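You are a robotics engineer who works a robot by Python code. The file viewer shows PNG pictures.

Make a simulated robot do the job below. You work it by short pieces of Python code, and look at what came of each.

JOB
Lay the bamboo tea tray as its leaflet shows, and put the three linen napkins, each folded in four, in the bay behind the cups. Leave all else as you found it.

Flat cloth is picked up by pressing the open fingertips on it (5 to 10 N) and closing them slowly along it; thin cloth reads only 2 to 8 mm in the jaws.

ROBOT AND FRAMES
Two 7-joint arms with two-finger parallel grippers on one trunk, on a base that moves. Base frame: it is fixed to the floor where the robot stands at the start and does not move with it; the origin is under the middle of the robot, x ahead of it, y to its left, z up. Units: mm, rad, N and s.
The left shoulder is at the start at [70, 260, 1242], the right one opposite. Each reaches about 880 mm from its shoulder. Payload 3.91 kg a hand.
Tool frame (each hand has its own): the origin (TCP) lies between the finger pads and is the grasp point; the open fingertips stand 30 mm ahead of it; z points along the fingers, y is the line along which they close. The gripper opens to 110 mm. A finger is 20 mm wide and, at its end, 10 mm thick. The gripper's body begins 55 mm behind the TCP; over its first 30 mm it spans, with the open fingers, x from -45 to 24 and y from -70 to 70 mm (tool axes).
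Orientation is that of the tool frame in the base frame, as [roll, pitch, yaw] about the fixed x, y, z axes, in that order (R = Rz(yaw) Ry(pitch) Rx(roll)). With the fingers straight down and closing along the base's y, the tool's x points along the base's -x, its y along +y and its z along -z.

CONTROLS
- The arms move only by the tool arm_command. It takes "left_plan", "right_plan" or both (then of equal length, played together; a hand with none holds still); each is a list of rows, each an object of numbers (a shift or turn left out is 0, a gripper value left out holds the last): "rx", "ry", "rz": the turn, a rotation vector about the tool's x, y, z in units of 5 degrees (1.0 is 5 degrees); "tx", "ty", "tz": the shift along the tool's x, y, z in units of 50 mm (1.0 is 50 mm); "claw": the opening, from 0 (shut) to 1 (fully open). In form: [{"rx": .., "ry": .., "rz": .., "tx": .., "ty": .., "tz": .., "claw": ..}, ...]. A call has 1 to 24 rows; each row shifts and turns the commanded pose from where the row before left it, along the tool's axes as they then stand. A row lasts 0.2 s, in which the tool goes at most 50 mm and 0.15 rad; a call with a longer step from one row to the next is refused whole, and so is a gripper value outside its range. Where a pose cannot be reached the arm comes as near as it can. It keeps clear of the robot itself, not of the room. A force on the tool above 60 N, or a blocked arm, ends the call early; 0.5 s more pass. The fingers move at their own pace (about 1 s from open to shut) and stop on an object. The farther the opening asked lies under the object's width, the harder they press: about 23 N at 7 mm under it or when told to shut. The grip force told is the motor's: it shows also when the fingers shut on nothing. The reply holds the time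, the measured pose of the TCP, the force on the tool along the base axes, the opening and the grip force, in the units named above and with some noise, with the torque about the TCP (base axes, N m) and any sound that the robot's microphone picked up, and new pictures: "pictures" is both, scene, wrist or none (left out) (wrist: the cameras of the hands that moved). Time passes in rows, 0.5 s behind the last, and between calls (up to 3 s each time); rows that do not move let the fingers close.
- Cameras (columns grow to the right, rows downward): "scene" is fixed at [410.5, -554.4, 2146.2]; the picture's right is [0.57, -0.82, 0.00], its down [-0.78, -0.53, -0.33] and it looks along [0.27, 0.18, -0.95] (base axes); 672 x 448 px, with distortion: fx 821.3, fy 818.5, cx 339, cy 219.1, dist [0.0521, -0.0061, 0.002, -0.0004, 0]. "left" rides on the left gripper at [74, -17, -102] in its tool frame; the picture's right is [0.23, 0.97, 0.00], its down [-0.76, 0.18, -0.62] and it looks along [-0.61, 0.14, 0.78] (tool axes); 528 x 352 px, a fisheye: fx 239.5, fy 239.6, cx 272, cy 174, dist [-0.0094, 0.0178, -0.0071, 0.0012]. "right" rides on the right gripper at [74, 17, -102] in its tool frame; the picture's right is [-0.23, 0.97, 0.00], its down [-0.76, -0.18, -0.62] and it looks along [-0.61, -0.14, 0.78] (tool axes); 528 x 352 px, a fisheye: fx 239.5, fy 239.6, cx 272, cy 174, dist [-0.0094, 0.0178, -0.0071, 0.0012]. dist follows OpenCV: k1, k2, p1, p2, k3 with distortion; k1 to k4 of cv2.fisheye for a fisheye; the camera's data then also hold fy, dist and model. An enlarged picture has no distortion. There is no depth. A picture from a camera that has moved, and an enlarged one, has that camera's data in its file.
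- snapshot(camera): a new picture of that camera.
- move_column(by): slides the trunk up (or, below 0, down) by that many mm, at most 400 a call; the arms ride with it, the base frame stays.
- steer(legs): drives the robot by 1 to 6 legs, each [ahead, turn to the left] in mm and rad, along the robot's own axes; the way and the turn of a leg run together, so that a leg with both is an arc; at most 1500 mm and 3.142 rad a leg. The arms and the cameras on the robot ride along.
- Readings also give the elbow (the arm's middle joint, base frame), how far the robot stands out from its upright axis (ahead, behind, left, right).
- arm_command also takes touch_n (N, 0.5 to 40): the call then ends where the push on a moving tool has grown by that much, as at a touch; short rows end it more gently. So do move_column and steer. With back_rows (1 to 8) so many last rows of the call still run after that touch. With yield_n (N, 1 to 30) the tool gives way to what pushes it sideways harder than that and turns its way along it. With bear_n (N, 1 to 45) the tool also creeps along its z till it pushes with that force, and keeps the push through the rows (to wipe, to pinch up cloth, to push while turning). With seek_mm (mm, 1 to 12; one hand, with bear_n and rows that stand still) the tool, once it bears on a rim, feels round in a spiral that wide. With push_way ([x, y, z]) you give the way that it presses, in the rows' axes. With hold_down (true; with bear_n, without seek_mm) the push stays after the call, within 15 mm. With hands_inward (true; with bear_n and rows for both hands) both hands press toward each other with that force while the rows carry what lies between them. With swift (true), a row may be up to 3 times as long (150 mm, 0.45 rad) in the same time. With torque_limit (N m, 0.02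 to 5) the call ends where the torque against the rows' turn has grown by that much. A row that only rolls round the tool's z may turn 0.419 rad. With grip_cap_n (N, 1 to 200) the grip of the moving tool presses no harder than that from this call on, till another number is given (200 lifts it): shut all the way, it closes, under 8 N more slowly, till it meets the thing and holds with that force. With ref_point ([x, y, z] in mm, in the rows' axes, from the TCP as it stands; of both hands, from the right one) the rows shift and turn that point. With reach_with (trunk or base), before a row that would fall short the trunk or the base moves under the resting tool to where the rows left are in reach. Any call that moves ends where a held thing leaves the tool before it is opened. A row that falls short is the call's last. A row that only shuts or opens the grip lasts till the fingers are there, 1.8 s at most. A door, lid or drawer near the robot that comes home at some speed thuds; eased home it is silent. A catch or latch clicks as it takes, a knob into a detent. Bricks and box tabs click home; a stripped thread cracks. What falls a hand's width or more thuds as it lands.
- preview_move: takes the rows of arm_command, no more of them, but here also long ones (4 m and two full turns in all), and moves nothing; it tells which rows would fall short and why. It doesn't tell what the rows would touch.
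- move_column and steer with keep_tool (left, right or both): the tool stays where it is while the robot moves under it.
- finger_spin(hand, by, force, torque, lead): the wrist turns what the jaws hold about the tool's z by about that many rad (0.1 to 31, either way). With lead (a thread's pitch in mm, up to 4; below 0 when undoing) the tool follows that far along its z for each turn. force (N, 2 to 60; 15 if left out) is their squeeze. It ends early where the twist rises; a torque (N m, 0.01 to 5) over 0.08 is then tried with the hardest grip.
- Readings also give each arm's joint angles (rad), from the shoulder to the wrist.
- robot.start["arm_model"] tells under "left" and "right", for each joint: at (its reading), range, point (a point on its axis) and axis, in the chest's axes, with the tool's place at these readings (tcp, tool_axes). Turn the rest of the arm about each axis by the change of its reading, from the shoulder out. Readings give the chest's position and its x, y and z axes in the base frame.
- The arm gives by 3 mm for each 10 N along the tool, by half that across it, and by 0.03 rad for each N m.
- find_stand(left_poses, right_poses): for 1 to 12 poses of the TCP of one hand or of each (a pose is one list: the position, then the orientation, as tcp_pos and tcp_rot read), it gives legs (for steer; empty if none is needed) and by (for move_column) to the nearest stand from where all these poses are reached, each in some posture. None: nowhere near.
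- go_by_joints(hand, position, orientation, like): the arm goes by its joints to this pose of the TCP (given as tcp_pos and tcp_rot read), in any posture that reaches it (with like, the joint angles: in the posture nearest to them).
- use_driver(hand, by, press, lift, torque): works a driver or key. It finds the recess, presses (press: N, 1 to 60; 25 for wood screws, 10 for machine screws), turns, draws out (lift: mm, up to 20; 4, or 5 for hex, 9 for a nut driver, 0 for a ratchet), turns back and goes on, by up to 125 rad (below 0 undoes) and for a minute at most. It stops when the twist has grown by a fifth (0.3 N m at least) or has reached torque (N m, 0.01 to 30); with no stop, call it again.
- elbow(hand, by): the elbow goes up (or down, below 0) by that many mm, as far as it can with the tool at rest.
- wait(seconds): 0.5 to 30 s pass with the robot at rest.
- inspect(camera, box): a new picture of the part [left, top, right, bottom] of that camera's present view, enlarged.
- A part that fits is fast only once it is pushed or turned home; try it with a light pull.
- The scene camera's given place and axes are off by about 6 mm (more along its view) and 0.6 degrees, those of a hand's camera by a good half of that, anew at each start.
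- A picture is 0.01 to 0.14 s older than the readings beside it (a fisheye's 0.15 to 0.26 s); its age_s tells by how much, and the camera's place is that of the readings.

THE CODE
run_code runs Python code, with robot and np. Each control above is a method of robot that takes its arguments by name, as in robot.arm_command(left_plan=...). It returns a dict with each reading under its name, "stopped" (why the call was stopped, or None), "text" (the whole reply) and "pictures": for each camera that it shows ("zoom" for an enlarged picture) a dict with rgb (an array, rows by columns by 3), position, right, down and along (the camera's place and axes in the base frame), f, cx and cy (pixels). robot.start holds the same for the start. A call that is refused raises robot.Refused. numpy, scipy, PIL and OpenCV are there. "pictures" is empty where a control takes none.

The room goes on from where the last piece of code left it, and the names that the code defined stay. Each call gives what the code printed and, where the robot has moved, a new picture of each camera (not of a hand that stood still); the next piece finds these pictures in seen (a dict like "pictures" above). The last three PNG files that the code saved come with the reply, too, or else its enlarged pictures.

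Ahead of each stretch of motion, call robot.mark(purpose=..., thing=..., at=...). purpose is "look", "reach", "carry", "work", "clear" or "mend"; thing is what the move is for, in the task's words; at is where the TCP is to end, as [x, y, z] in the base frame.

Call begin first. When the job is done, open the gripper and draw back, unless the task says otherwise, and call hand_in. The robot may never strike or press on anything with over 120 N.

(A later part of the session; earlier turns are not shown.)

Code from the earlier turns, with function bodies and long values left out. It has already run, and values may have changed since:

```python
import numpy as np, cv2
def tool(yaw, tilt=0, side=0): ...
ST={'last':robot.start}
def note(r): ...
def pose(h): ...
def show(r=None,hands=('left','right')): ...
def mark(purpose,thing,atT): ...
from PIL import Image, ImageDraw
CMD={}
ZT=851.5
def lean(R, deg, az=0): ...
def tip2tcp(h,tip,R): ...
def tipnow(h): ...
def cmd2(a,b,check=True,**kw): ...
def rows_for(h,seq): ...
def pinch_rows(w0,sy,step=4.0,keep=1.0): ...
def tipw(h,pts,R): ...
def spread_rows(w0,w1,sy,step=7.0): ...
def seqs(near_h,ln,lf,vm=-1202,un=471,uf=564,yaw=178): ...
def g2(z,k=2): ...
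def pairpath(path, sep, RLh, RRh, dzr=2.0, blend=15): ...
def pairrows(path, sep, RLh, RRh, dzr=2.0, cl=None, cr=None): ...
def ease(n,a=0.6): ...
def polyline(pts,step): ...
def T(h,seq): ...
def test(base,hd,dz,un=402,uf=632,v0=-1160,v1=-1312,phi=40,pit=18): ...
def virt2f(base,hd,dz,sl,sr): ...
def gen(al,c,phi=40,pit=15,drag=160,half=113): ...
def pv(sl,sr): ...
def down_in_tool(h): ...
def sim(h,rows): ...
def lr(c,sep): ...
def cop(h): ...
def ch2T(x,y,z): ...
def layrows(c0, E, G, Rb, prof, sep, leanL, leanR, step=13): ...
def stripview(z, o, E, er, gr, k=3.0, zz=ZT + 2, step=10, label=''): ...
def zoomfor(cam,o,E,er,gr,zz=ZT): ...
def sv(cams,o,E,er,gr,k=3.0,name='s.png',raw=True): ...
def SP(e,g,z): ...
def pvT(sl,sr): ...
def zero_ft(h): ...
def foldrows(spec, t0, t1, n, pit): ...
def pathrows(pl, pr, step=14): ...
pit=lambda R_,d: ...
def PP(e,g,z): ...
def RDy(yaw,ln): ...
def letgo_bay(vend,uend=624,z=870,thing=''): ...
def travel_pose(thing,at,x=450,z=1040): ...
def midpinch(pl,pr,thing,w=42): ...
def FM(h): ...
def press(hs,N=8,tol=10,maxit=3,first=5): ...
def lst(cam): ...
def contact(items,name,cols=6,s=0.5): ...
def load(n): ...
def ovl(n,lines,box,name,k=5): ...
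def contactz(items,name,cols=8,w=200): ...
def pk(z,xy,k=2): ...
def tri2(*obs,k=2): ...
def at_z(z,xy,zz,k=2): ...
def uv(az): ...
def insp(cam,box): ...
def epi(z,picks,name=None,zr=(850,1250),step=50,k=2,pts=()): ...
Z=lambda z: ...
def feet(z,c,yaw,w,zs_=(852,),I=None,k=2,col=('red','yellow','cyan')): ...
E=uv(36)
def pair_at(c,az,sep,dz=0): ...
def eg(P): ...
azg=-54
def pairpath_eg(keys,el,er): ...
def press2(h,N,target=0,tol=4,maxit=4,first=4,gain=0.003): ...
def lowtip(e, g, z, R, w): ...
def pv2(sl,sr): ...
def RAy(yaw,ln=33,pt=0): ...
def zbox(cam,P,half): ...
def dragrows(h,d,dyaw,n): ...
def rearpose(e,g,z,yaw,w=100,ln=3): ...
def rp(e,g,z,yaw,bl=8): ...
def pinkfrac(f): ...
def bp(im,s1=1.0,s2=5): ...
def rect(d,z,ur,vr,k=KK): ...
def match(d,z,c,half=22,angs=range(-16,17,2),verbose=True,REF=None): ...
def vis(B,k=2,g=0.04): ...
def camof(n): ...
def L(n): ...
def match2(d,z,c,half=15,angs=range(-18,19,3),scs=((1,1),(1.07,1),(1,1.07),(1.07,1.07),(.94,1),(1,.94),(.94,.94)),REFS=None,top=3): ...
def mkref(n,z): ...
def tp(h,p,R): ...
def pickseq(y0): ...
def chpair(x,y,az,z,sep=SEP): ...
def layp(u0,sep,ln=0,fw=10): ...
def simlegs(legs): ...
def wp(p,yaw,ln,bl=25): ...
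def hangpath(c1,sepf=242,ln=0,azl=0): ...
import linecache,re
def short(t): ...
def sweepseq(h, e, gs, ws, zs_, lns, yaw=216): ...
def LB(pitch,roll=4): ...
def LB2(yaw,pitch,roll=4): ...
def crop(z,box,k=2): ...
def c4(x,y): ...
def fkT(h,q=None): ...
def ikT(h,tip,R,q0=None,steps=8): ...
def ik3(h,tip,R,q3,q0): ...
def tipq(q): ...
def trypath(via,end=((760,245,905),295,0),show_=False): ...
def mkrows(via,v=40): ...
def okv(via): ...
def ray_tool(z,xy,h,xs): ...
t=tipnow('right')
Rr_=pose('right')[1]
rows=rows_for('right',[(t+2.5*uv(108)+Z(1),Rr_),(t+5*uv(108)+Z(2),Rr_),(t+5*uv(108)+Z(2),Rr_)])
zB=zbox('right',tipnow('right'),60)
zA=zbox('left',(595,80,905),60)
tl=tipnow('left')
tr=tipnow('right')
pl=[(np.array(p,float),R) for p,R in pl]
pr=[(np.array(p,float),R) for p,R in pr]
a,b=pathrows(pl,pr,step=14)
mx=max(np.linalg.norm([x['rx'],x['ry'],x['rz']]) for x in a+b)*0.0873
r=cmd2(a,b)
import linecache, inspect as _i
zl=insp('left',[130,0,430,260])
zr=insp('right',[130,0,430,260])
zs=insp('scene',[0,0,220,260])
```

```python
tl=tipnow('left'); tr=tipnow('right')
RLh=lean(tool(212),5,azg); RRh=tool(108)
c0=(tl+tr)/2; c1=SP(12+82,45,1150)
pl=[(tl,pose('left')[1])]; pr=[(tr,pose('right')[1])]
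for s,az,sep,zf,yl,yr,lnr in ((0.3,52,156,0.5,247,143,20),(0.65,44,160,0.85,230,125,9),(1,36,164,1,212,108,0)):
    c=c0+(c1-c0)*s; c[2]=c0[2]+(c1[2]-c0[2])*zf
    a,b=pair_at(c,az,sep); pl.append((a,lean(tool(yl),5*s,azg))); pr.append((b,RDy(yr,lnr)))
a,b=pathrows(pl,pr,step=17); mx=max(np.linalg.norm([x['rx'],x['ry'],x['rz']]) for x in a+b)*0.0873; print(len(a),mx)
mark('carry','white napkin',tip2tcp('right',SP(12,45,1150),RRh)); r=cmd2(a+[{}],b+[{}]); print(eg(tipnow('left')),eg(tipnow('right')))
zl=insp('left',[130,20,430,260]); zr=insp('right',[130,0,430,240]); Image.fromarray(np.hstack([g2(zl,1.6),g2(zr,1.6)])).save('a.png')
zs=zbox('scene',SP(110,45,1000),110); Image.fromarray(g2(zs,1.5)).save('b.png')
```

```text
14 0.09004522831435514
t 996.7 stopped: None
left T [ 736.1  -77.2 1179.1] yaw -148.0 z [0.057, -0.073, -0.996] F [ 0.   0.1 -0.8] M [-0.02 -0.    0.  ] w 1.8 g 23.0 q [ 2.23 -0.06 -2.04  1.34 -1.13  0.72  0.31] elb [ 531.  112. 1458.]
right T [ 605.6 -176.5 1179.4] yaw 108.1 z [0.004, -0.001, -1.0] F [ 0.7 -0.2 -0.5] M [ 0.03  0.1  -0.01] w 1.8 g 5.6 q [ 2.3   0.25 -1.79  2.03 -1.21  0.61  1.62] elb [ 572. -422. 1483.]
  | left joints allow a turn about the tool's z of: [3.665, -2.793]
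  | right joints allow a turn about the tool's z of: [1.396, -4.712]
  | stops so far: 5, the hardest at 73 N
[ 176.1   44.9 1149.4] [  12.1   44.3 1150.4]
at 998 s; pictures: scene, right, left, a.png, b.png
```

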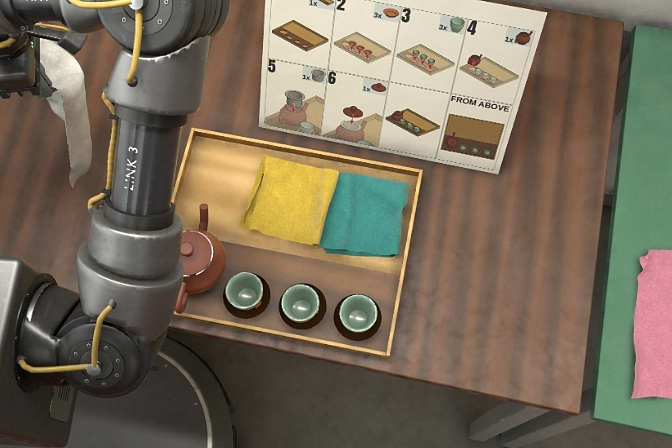

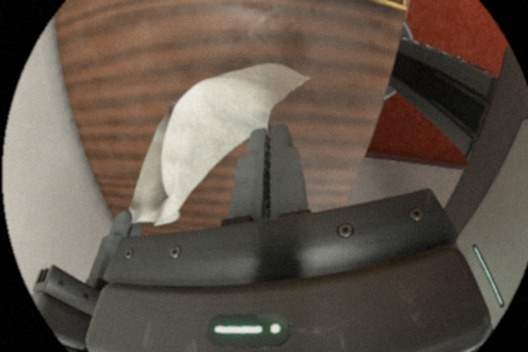

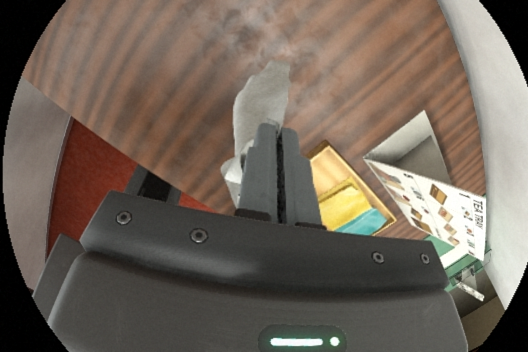

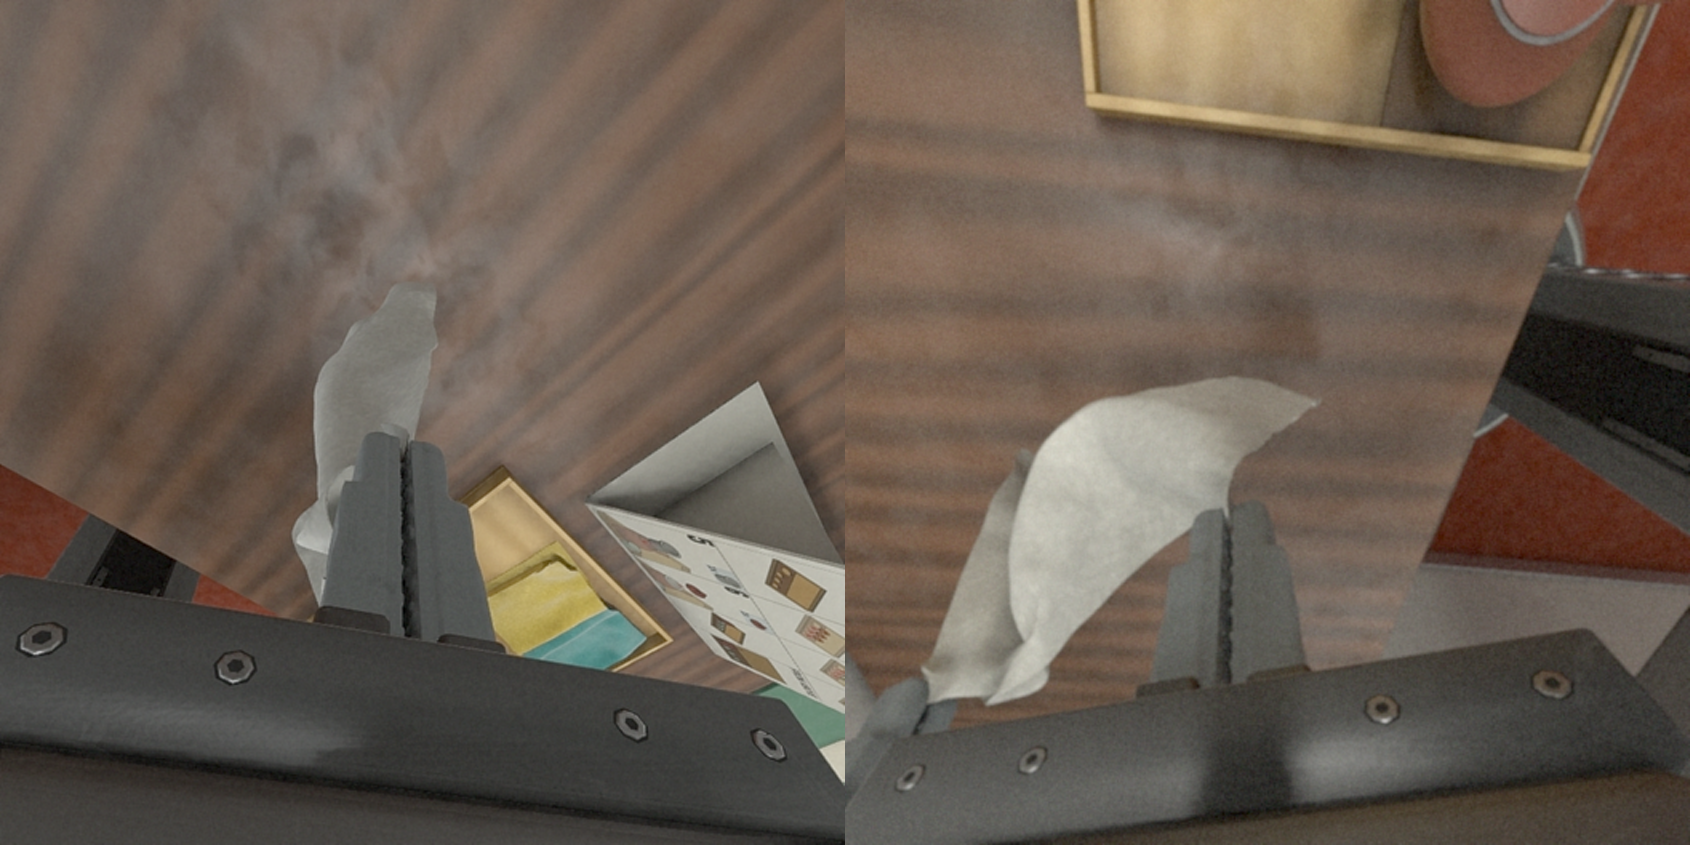

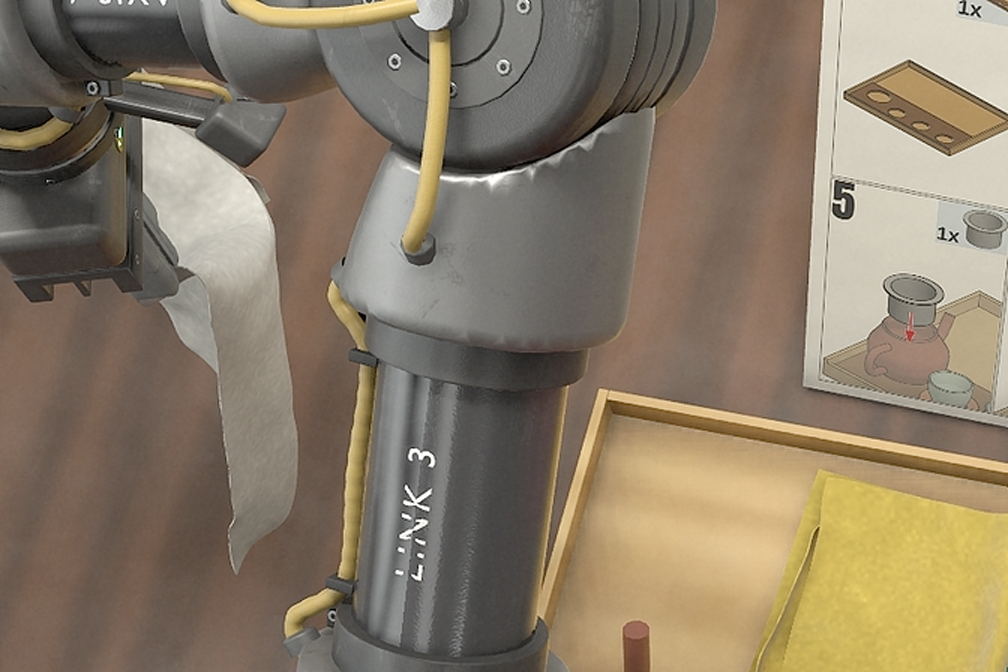

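```python
ks=sorted([k for k in linecache.cache if re.match(r'code\d+$',k)],key=lambda k:int(k[4:]))
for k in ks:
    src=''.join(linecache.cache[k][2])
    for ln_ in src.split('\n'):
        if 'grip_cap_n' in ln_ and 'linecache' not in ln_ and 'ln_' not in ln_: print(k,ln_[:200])
print(ST['last']['text'])
zr=insp('right',[110,170,210,250]); Image.fromarray(g2(zr,2)).save('a.png')
zl=insp('left',[205,110,305,220]); Image.fromarray(g2(zl,2)).save('b.png')
```

```text
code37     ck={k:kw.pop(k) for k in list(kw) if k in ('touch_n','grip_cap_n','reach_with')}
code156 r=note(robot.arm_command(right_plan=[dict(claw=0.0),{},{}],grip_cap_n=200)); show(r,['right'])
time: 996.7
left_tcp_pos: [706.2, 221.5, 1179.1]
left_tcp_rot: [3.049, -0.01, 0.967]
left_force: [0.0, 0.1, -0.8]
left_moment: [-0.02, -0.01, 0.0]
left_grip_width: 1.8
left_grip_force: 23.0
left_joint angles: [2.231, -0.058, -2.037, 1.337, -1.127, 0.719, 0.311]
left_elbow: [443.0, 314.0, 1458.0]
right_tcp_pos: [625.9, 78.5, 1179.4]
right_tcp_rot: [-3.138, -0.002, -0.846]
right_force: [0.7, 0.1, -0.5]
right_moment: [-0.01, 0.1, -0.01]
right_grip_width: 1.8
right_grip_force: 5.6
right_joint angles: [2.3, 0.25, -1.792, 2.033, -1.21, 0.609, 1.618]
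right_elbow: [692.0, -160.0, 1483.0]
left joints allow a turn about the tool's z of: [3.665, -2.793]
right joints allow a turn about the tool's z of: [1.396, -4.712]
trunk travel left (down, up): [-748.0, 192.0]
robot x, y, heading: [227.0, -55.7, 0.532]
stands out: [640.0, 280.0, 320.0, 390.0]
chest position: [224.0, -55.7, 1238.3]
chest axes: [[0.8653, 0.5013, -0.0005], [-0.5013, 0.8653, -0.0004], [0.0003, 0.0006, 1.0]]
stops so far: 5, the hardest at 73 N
at 999 s; pictures: a.png, b.png
```

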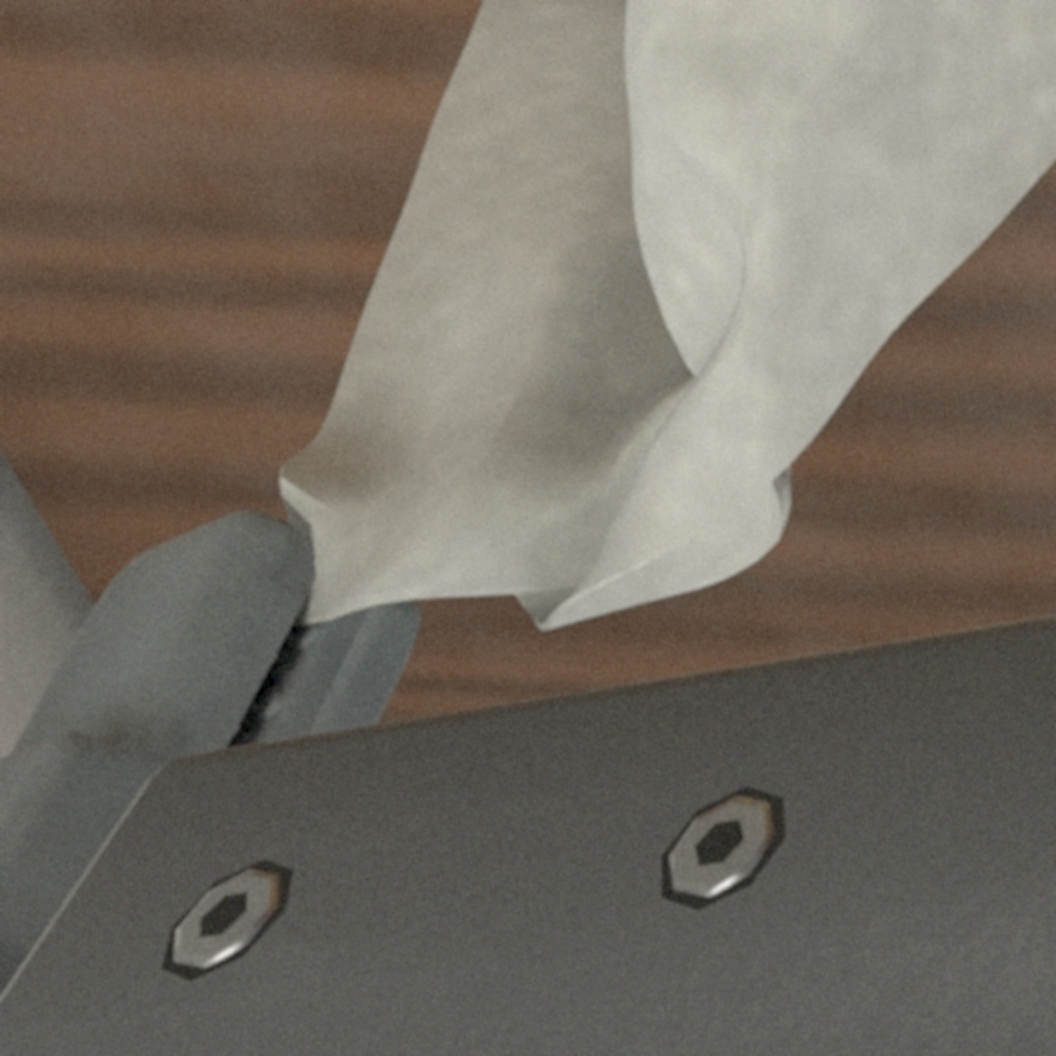

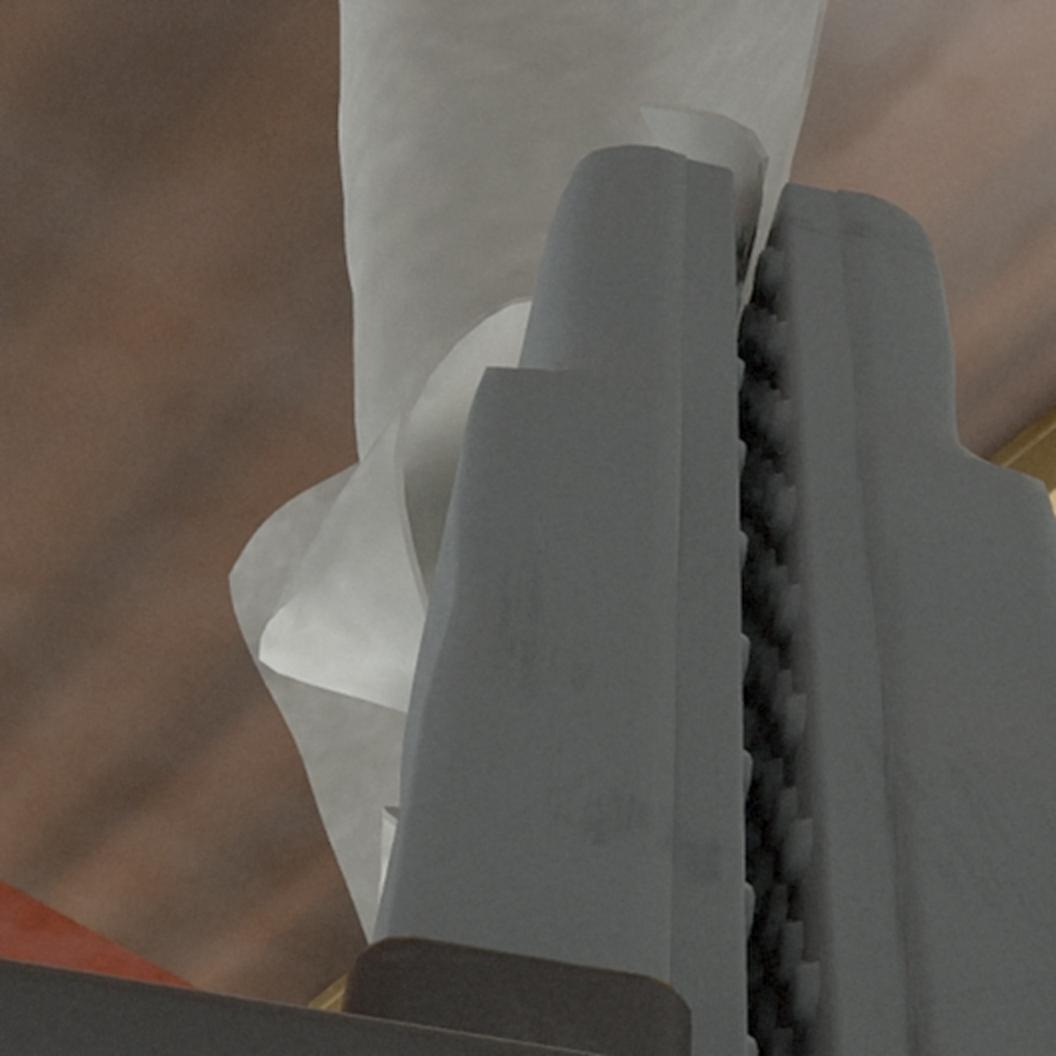

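```python
tl=tipnow('left'); Rl_=pose('left')[1]
F0l=FM('left')[0]@E; F0r=FM('right')[0]@E
xs=np.cumsum([3,5,5,5,5,5,5,5,5,5,5,5,4,4,3,3,2])
rows=rows_for('left',[(tl+E*x,Rl_) for x in xs]); print(xs[-1])
mark('work','white napkin',tip2tcp('left',SP(266,45,1150),Rl_)); r=note(robot.arm_command(left_plan=rows+[{},{}],touch_n=2.2)); show(r)
print(eg(tipnow('left')),eg(tipnow('right')),FM('left')[0]@E-F0l,FM('right')[0]@E-F0r)
zs=zbox('scene',SP(133,45,1000),110); Image.fromarray(g2(zs,1.5)).save('a.png')
zl=insp('left',[150,0,400,220]); zr=insp('right',[90,20,380,270]); Image.fromarray(np.hstack([g2(zl,1.5),g2(zr,1.5)])).save('b.png')
```

```text
74
t 1003.2 stopped: None
left T [ 795.   -33.7 1179.2] yaw -148.0 z [0.056, -0.071, -0.996] F [-0.1 -0.2 -0.7] M [ 0.01 -0.03 -0.01] w 1.8 g 22.6 q [ 2.19 -0.11 -2.24  1.06 -1.11  0.87  0.08] elb [ 543.   97. 1440.]
right T [ 605.4 -177.  1179.4] yaw 108.2 z [0.006, -0.0, -1.0] F [ 1.   0.  -0.8] M [ 0.01  0.13 -0.01] w 1.8 g 5.2 q [ 2.3   0.25 -1.79  2.03 -1.21  0.61  1.62] elb [ 572. -422. 1483.]
  | left joints allow a turn about the tool's z of: [3.491, -3.142]
  | stops so far: 5, the hardest at 73 N
[ 249.3   44.3 1149.5] [  11.7   44.6 1150.4] -0.25822260810118314 0.36003089125125737
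at 1004 s; pictures: scene, left, a.png, b.png
```

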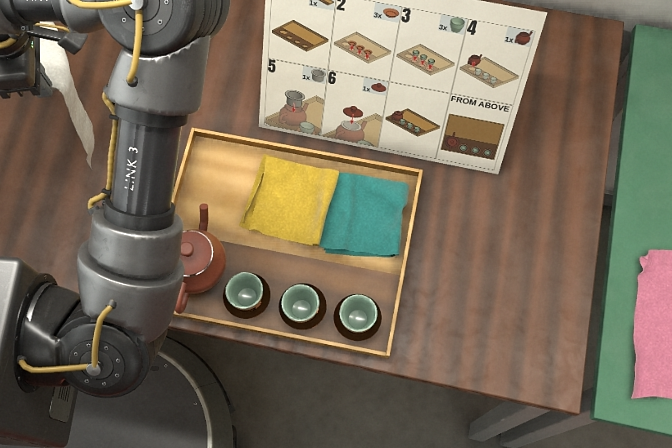

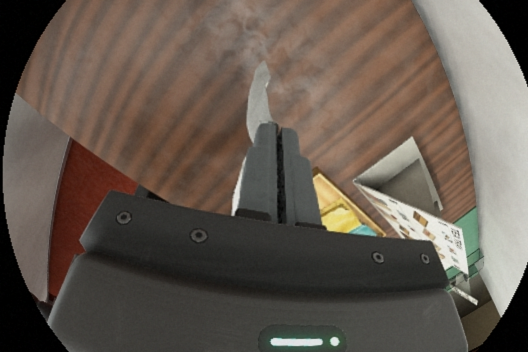

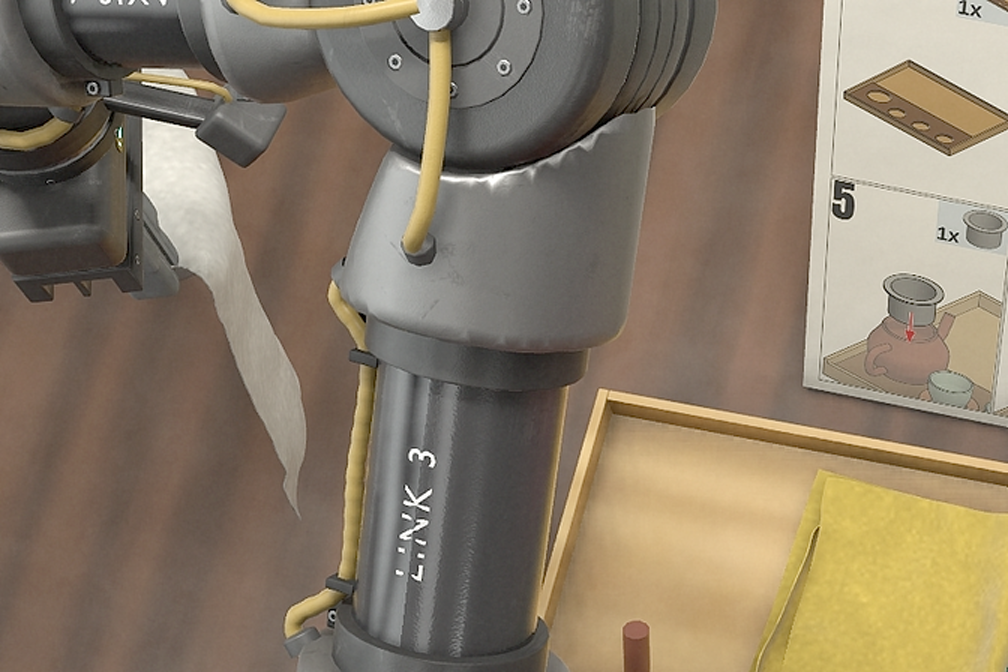

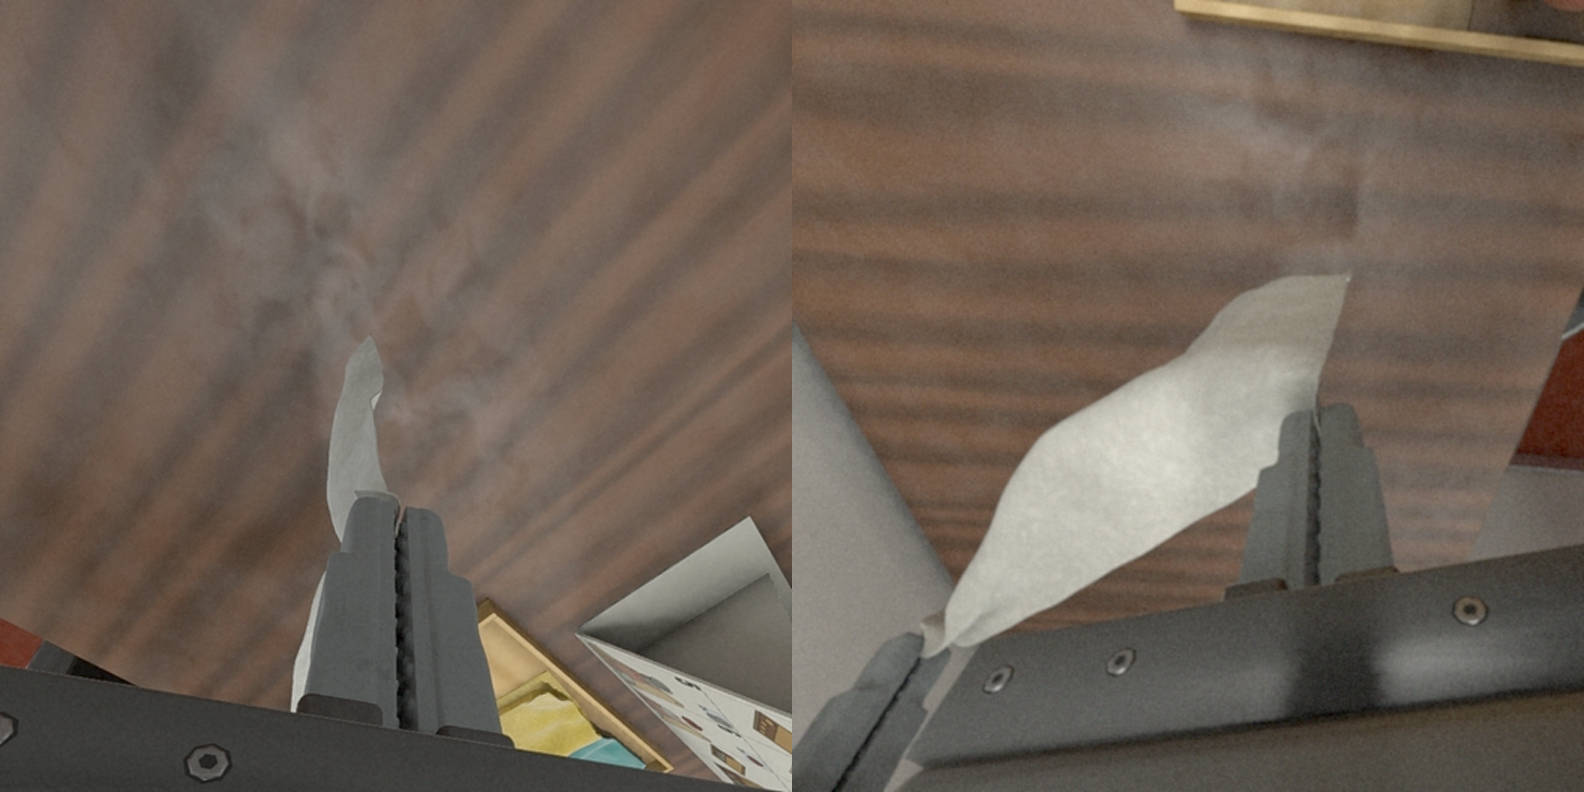

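```python
zr=insp('right',[110,190,170,250]); Image.fromarray(g2(zr,1.6)).save('a.png')
zl=insp('left',[235,90,305,160]); Image.fromarray(g2(zl,1.6)).save('b.png')
zr2=insp('right',[230,60,300,150]); Image.fromarray(g2(zr2,1.6)).save('c.png')
```

```text
at 1004 s; pictures: a.png, b.png, c.png
```

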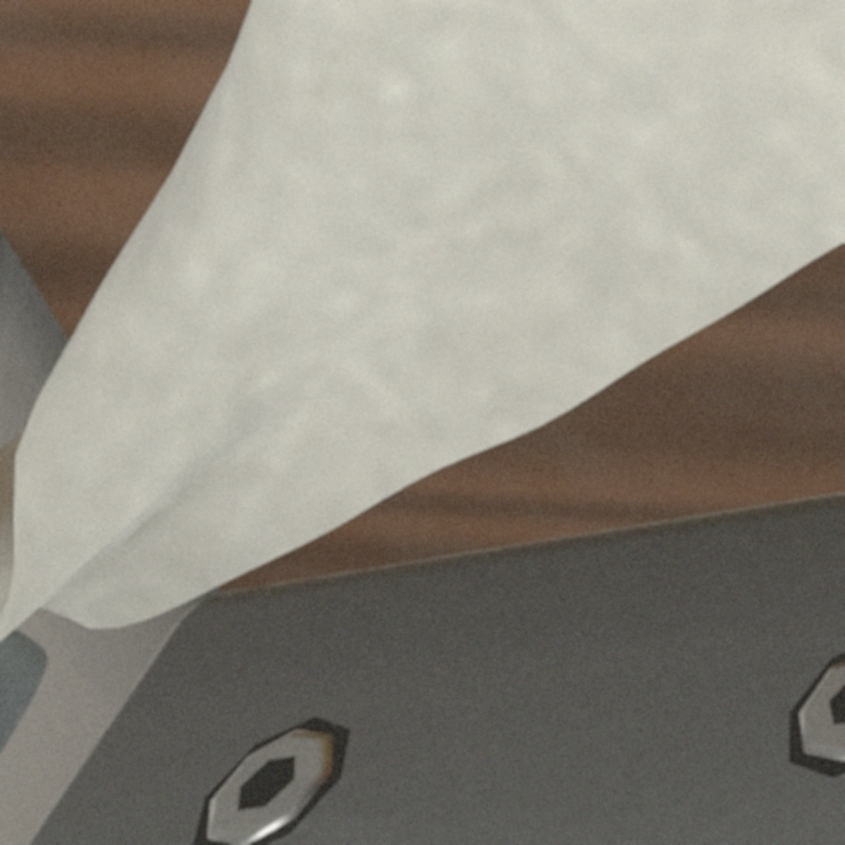

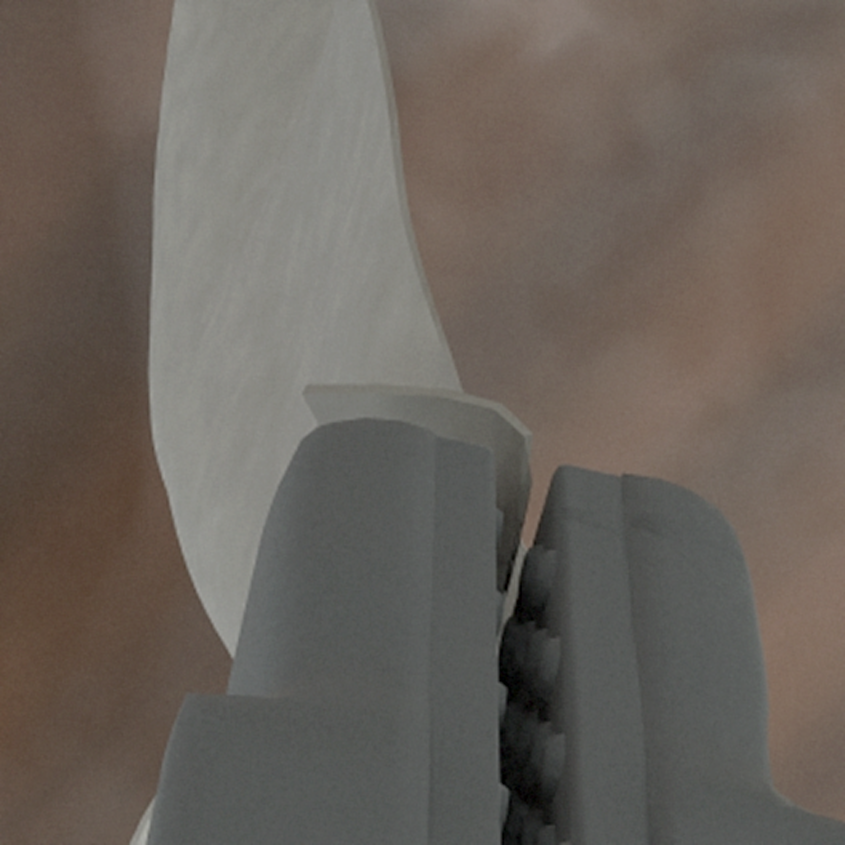

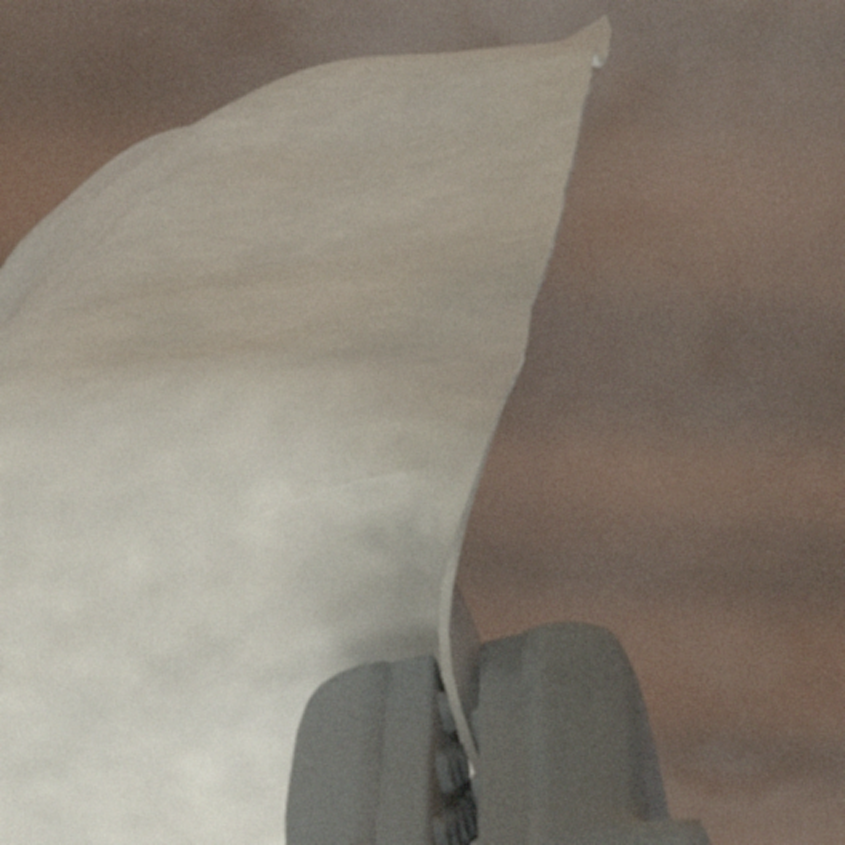

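```python
tl=tipnow('left'); Rl_=pose('left')[1]
F1l=FM('left')[0]@E; F1r=FM('right')[0]@E
rows=rows_for('left',[(tl+E*x,Rl_) for x in np.arange(2,14.1,2)])
r=note(robot.arm_command(left_plan=rows+[{},{}],touch_n=1.0)); show(r)
print(eg(tipnow('left')),eg(tipnow('right')),FM('left')[0]@E-F0l,FM('right')[0]@E-F0r)
zs=zbox('scene',SP(133,45,1000),110); Image.fromarray(g2(zs,1.5)).save('a.png')
zl=insp('left',[200,30,340,220]); zr=insp('right',[70,20,360,270]); Image.fromarray(np.hstack([cv2.resize(g2(zl,1.5),(800,800)),cv2.resize(g2(zr,1.5),(800,800))])).save('b.png')
```

```text
t 1006.1 stopped: None
left T [ 806.5  -25.6 1179.4] yaw -148.0 z [0.056, -0.071, -0.996] F [-0.4 -0.5 -0.7] M [-0.01  0.   -0.01] w 1.8 g 23.5 q [ 2.18 -0.13 -2.29  0.99 -1.1   0.92  0.04] elb [ 546.   92. 1434.]
right T [ 605.5 -176.9 1179.4] yaw 108.2 z [0.006, -0.0, -1.0] F [ 1.2  0.3 -0.8] M [0.01 0.09 0.  ] w 1.8 g 5.5 q [ 2.3   0.25 -1.79  2.03 -1.21  0.61  1.62] elb [ 572. -422. 1483.]
  | left joints allow a turn about the tool's z of: [3.316, -3.142]
  | stops so far: 5, the hardest at 73 N
[ 263.3   44.4 1149.7] [  11.8   44.6 1150.4] -0.7043277020528348 0.755231843627872
at 1006 s; pictures: scene, left, a.png, b.png
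```

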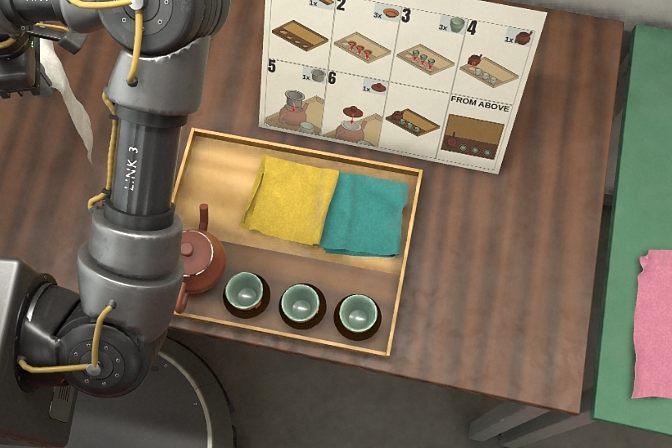

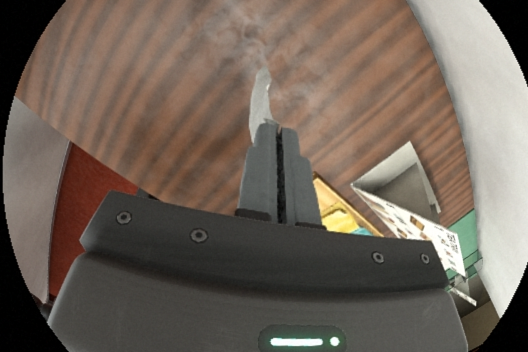

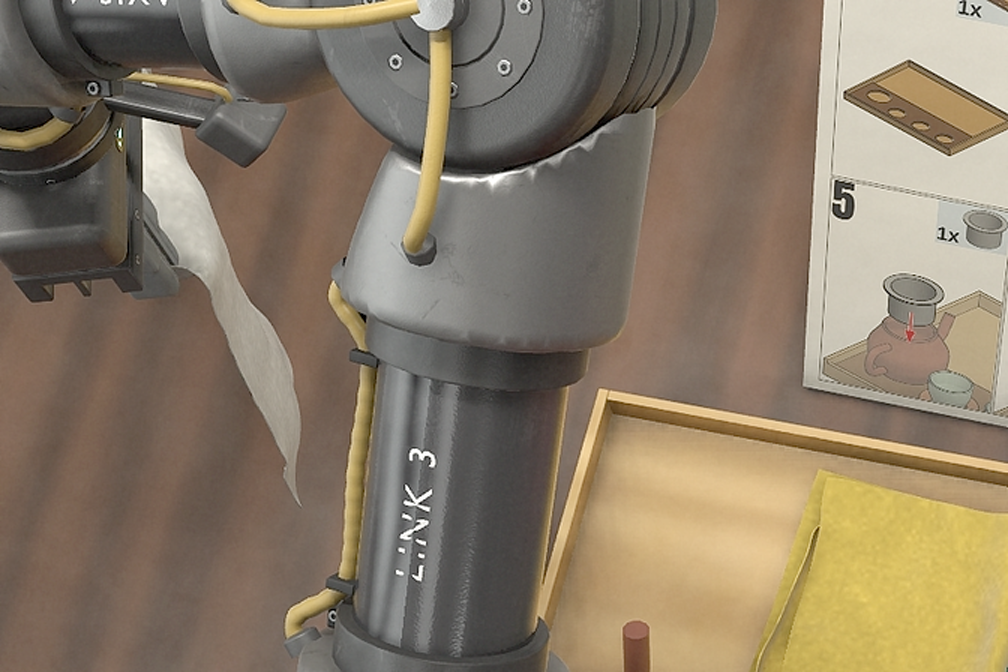

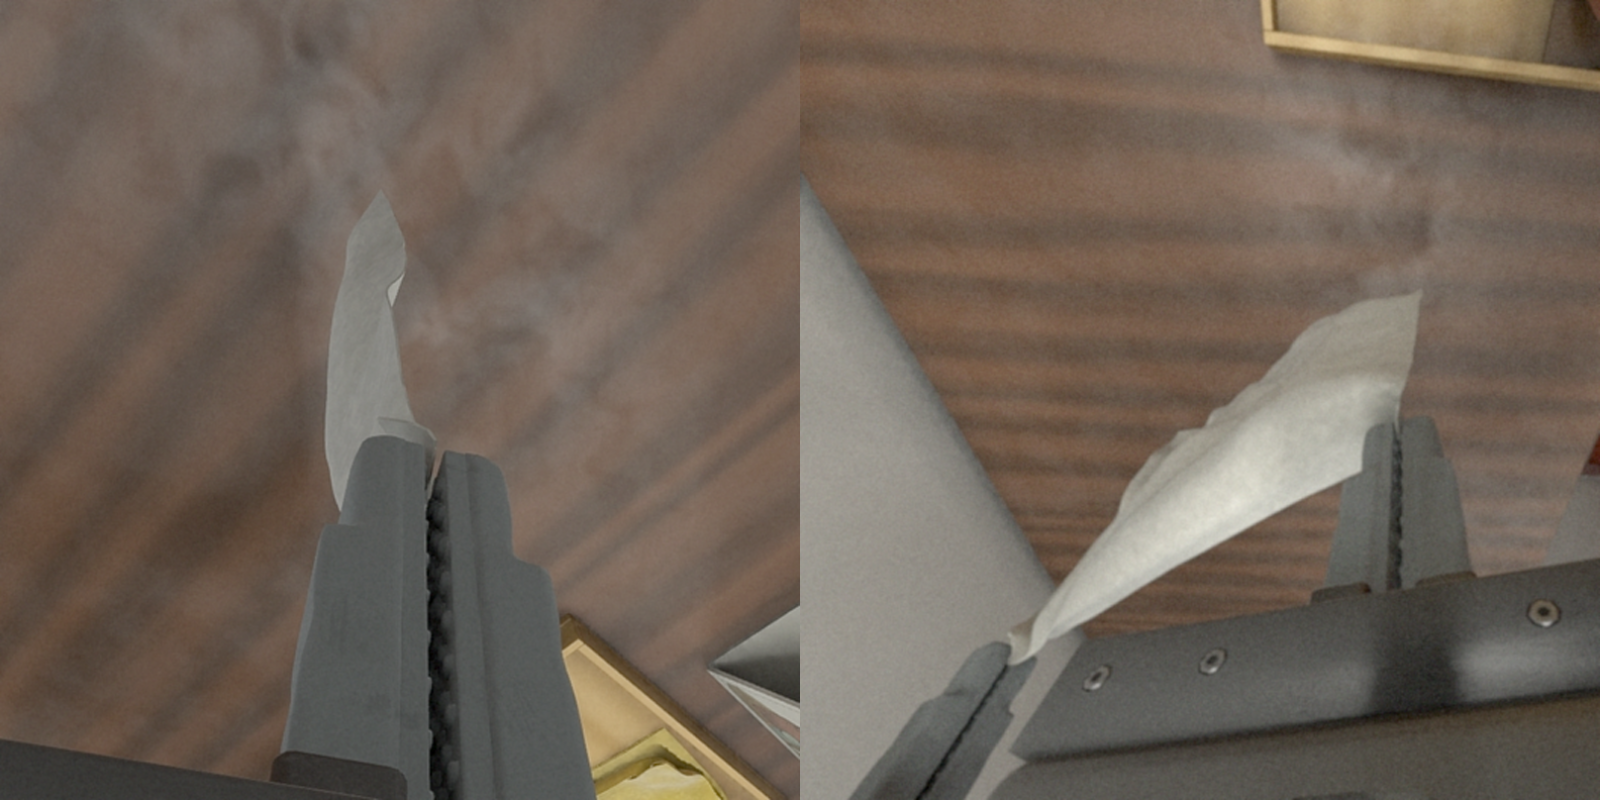

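```python
print(eg(tipnow('left')),eg(tipnow('right')))
zs=zbox('scene',SP(60,45,950),70); zr=insp('right',[130,30,310,210]); zl=insp('left',[220,50,310,140])
Image.fromarray(g2(zs)).save('a.png'); Image.fromarray(g2(zr)).save('b.png'); Image.fromarray(g2(zl)).save('c.png')
```

```text
[ 263.3   44.4 1149.7] [  11.8   44.6 1150.4]
at 1006 s; pictures: a.png, b.png, c.png
```

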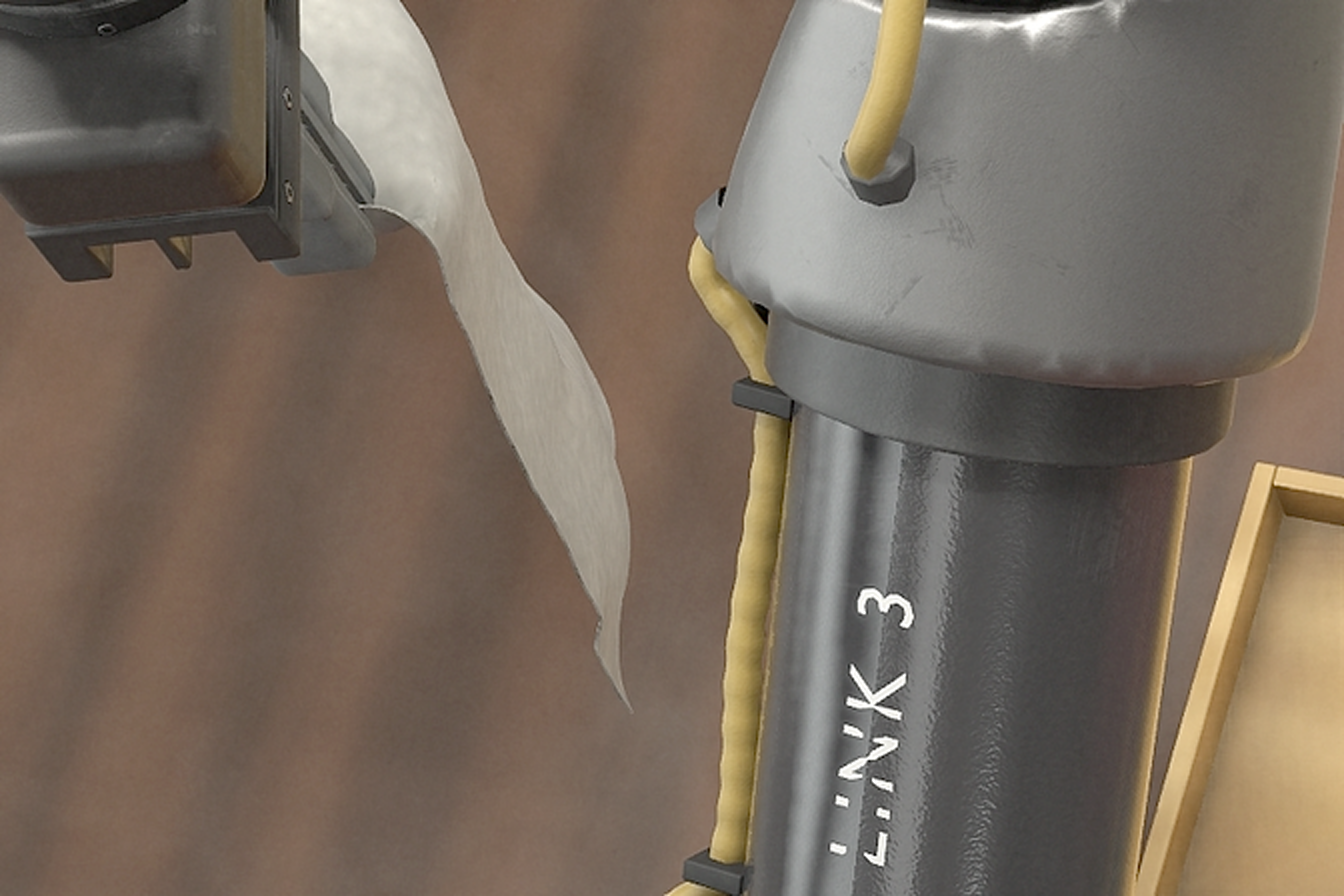

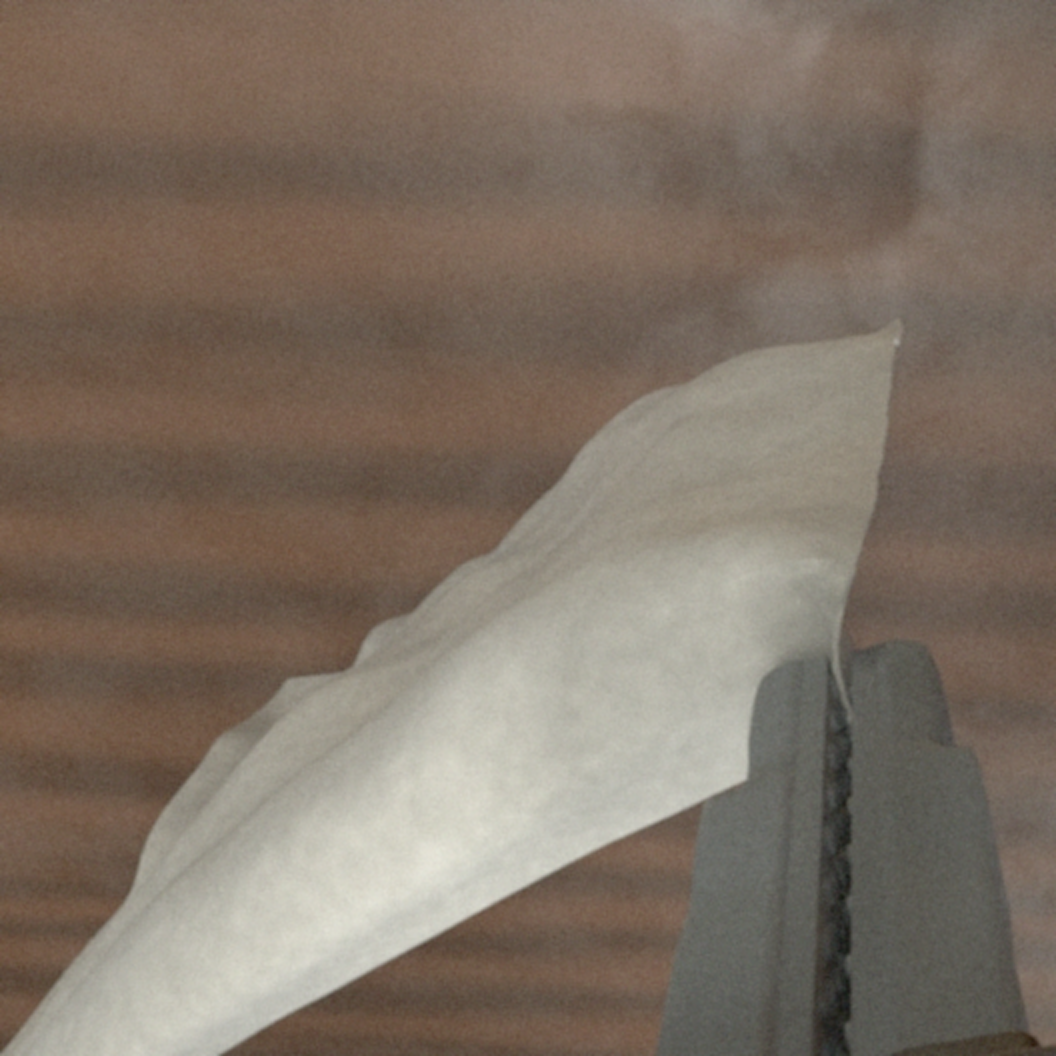

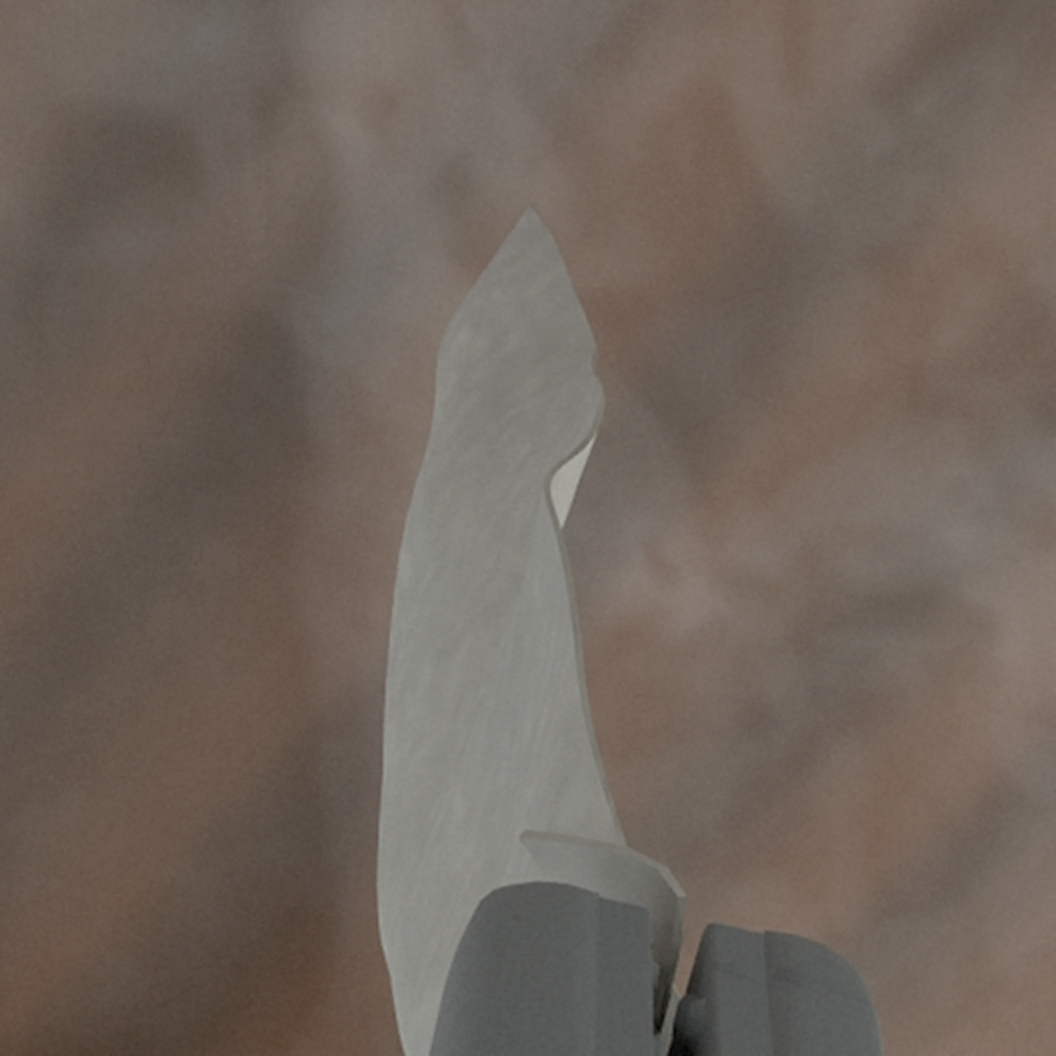

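```python
A=tri2((zs,(632,712)),(zr,(900,319))); print(eg(A))
B=tri2((zl,(532,206)),(zr,(288,679))); print(eg(B))
el,er=262.5,11.8
keys=[(78,282),(60,252),(10,210),(-80,153),(-128,108),(-168,58),(-196,12)]
ll=[10,10,6,0,-4,-8,-12]; lr_=[0,0,0,3,6,9,12]
pl=[(tipnow('left'),pose('left')[1])]+[(SP(el,g,ZT+h),lean(tool(212),ll[i],azg)) for i,(g,h) in enumerate(keys)]
pr=[(tipnow('right'),pose('right')[1])]+[(SP(er,g,ZT+h),lean(tool(108),lr_[i],azg+180)) for i,(g,h) in enumerate(keys)]
print(short(pv2(pl[1:],pr[1:])))
```

```text
[ 593.5 -179.2  914.1] [1.2 1.2]
[  0.1  39.9 914.1]
[810.7 -36.5 916.2] [0.4 0.4]
[259.7  52.1 916.2]
OK
at 1006 s; pictures: scene
```

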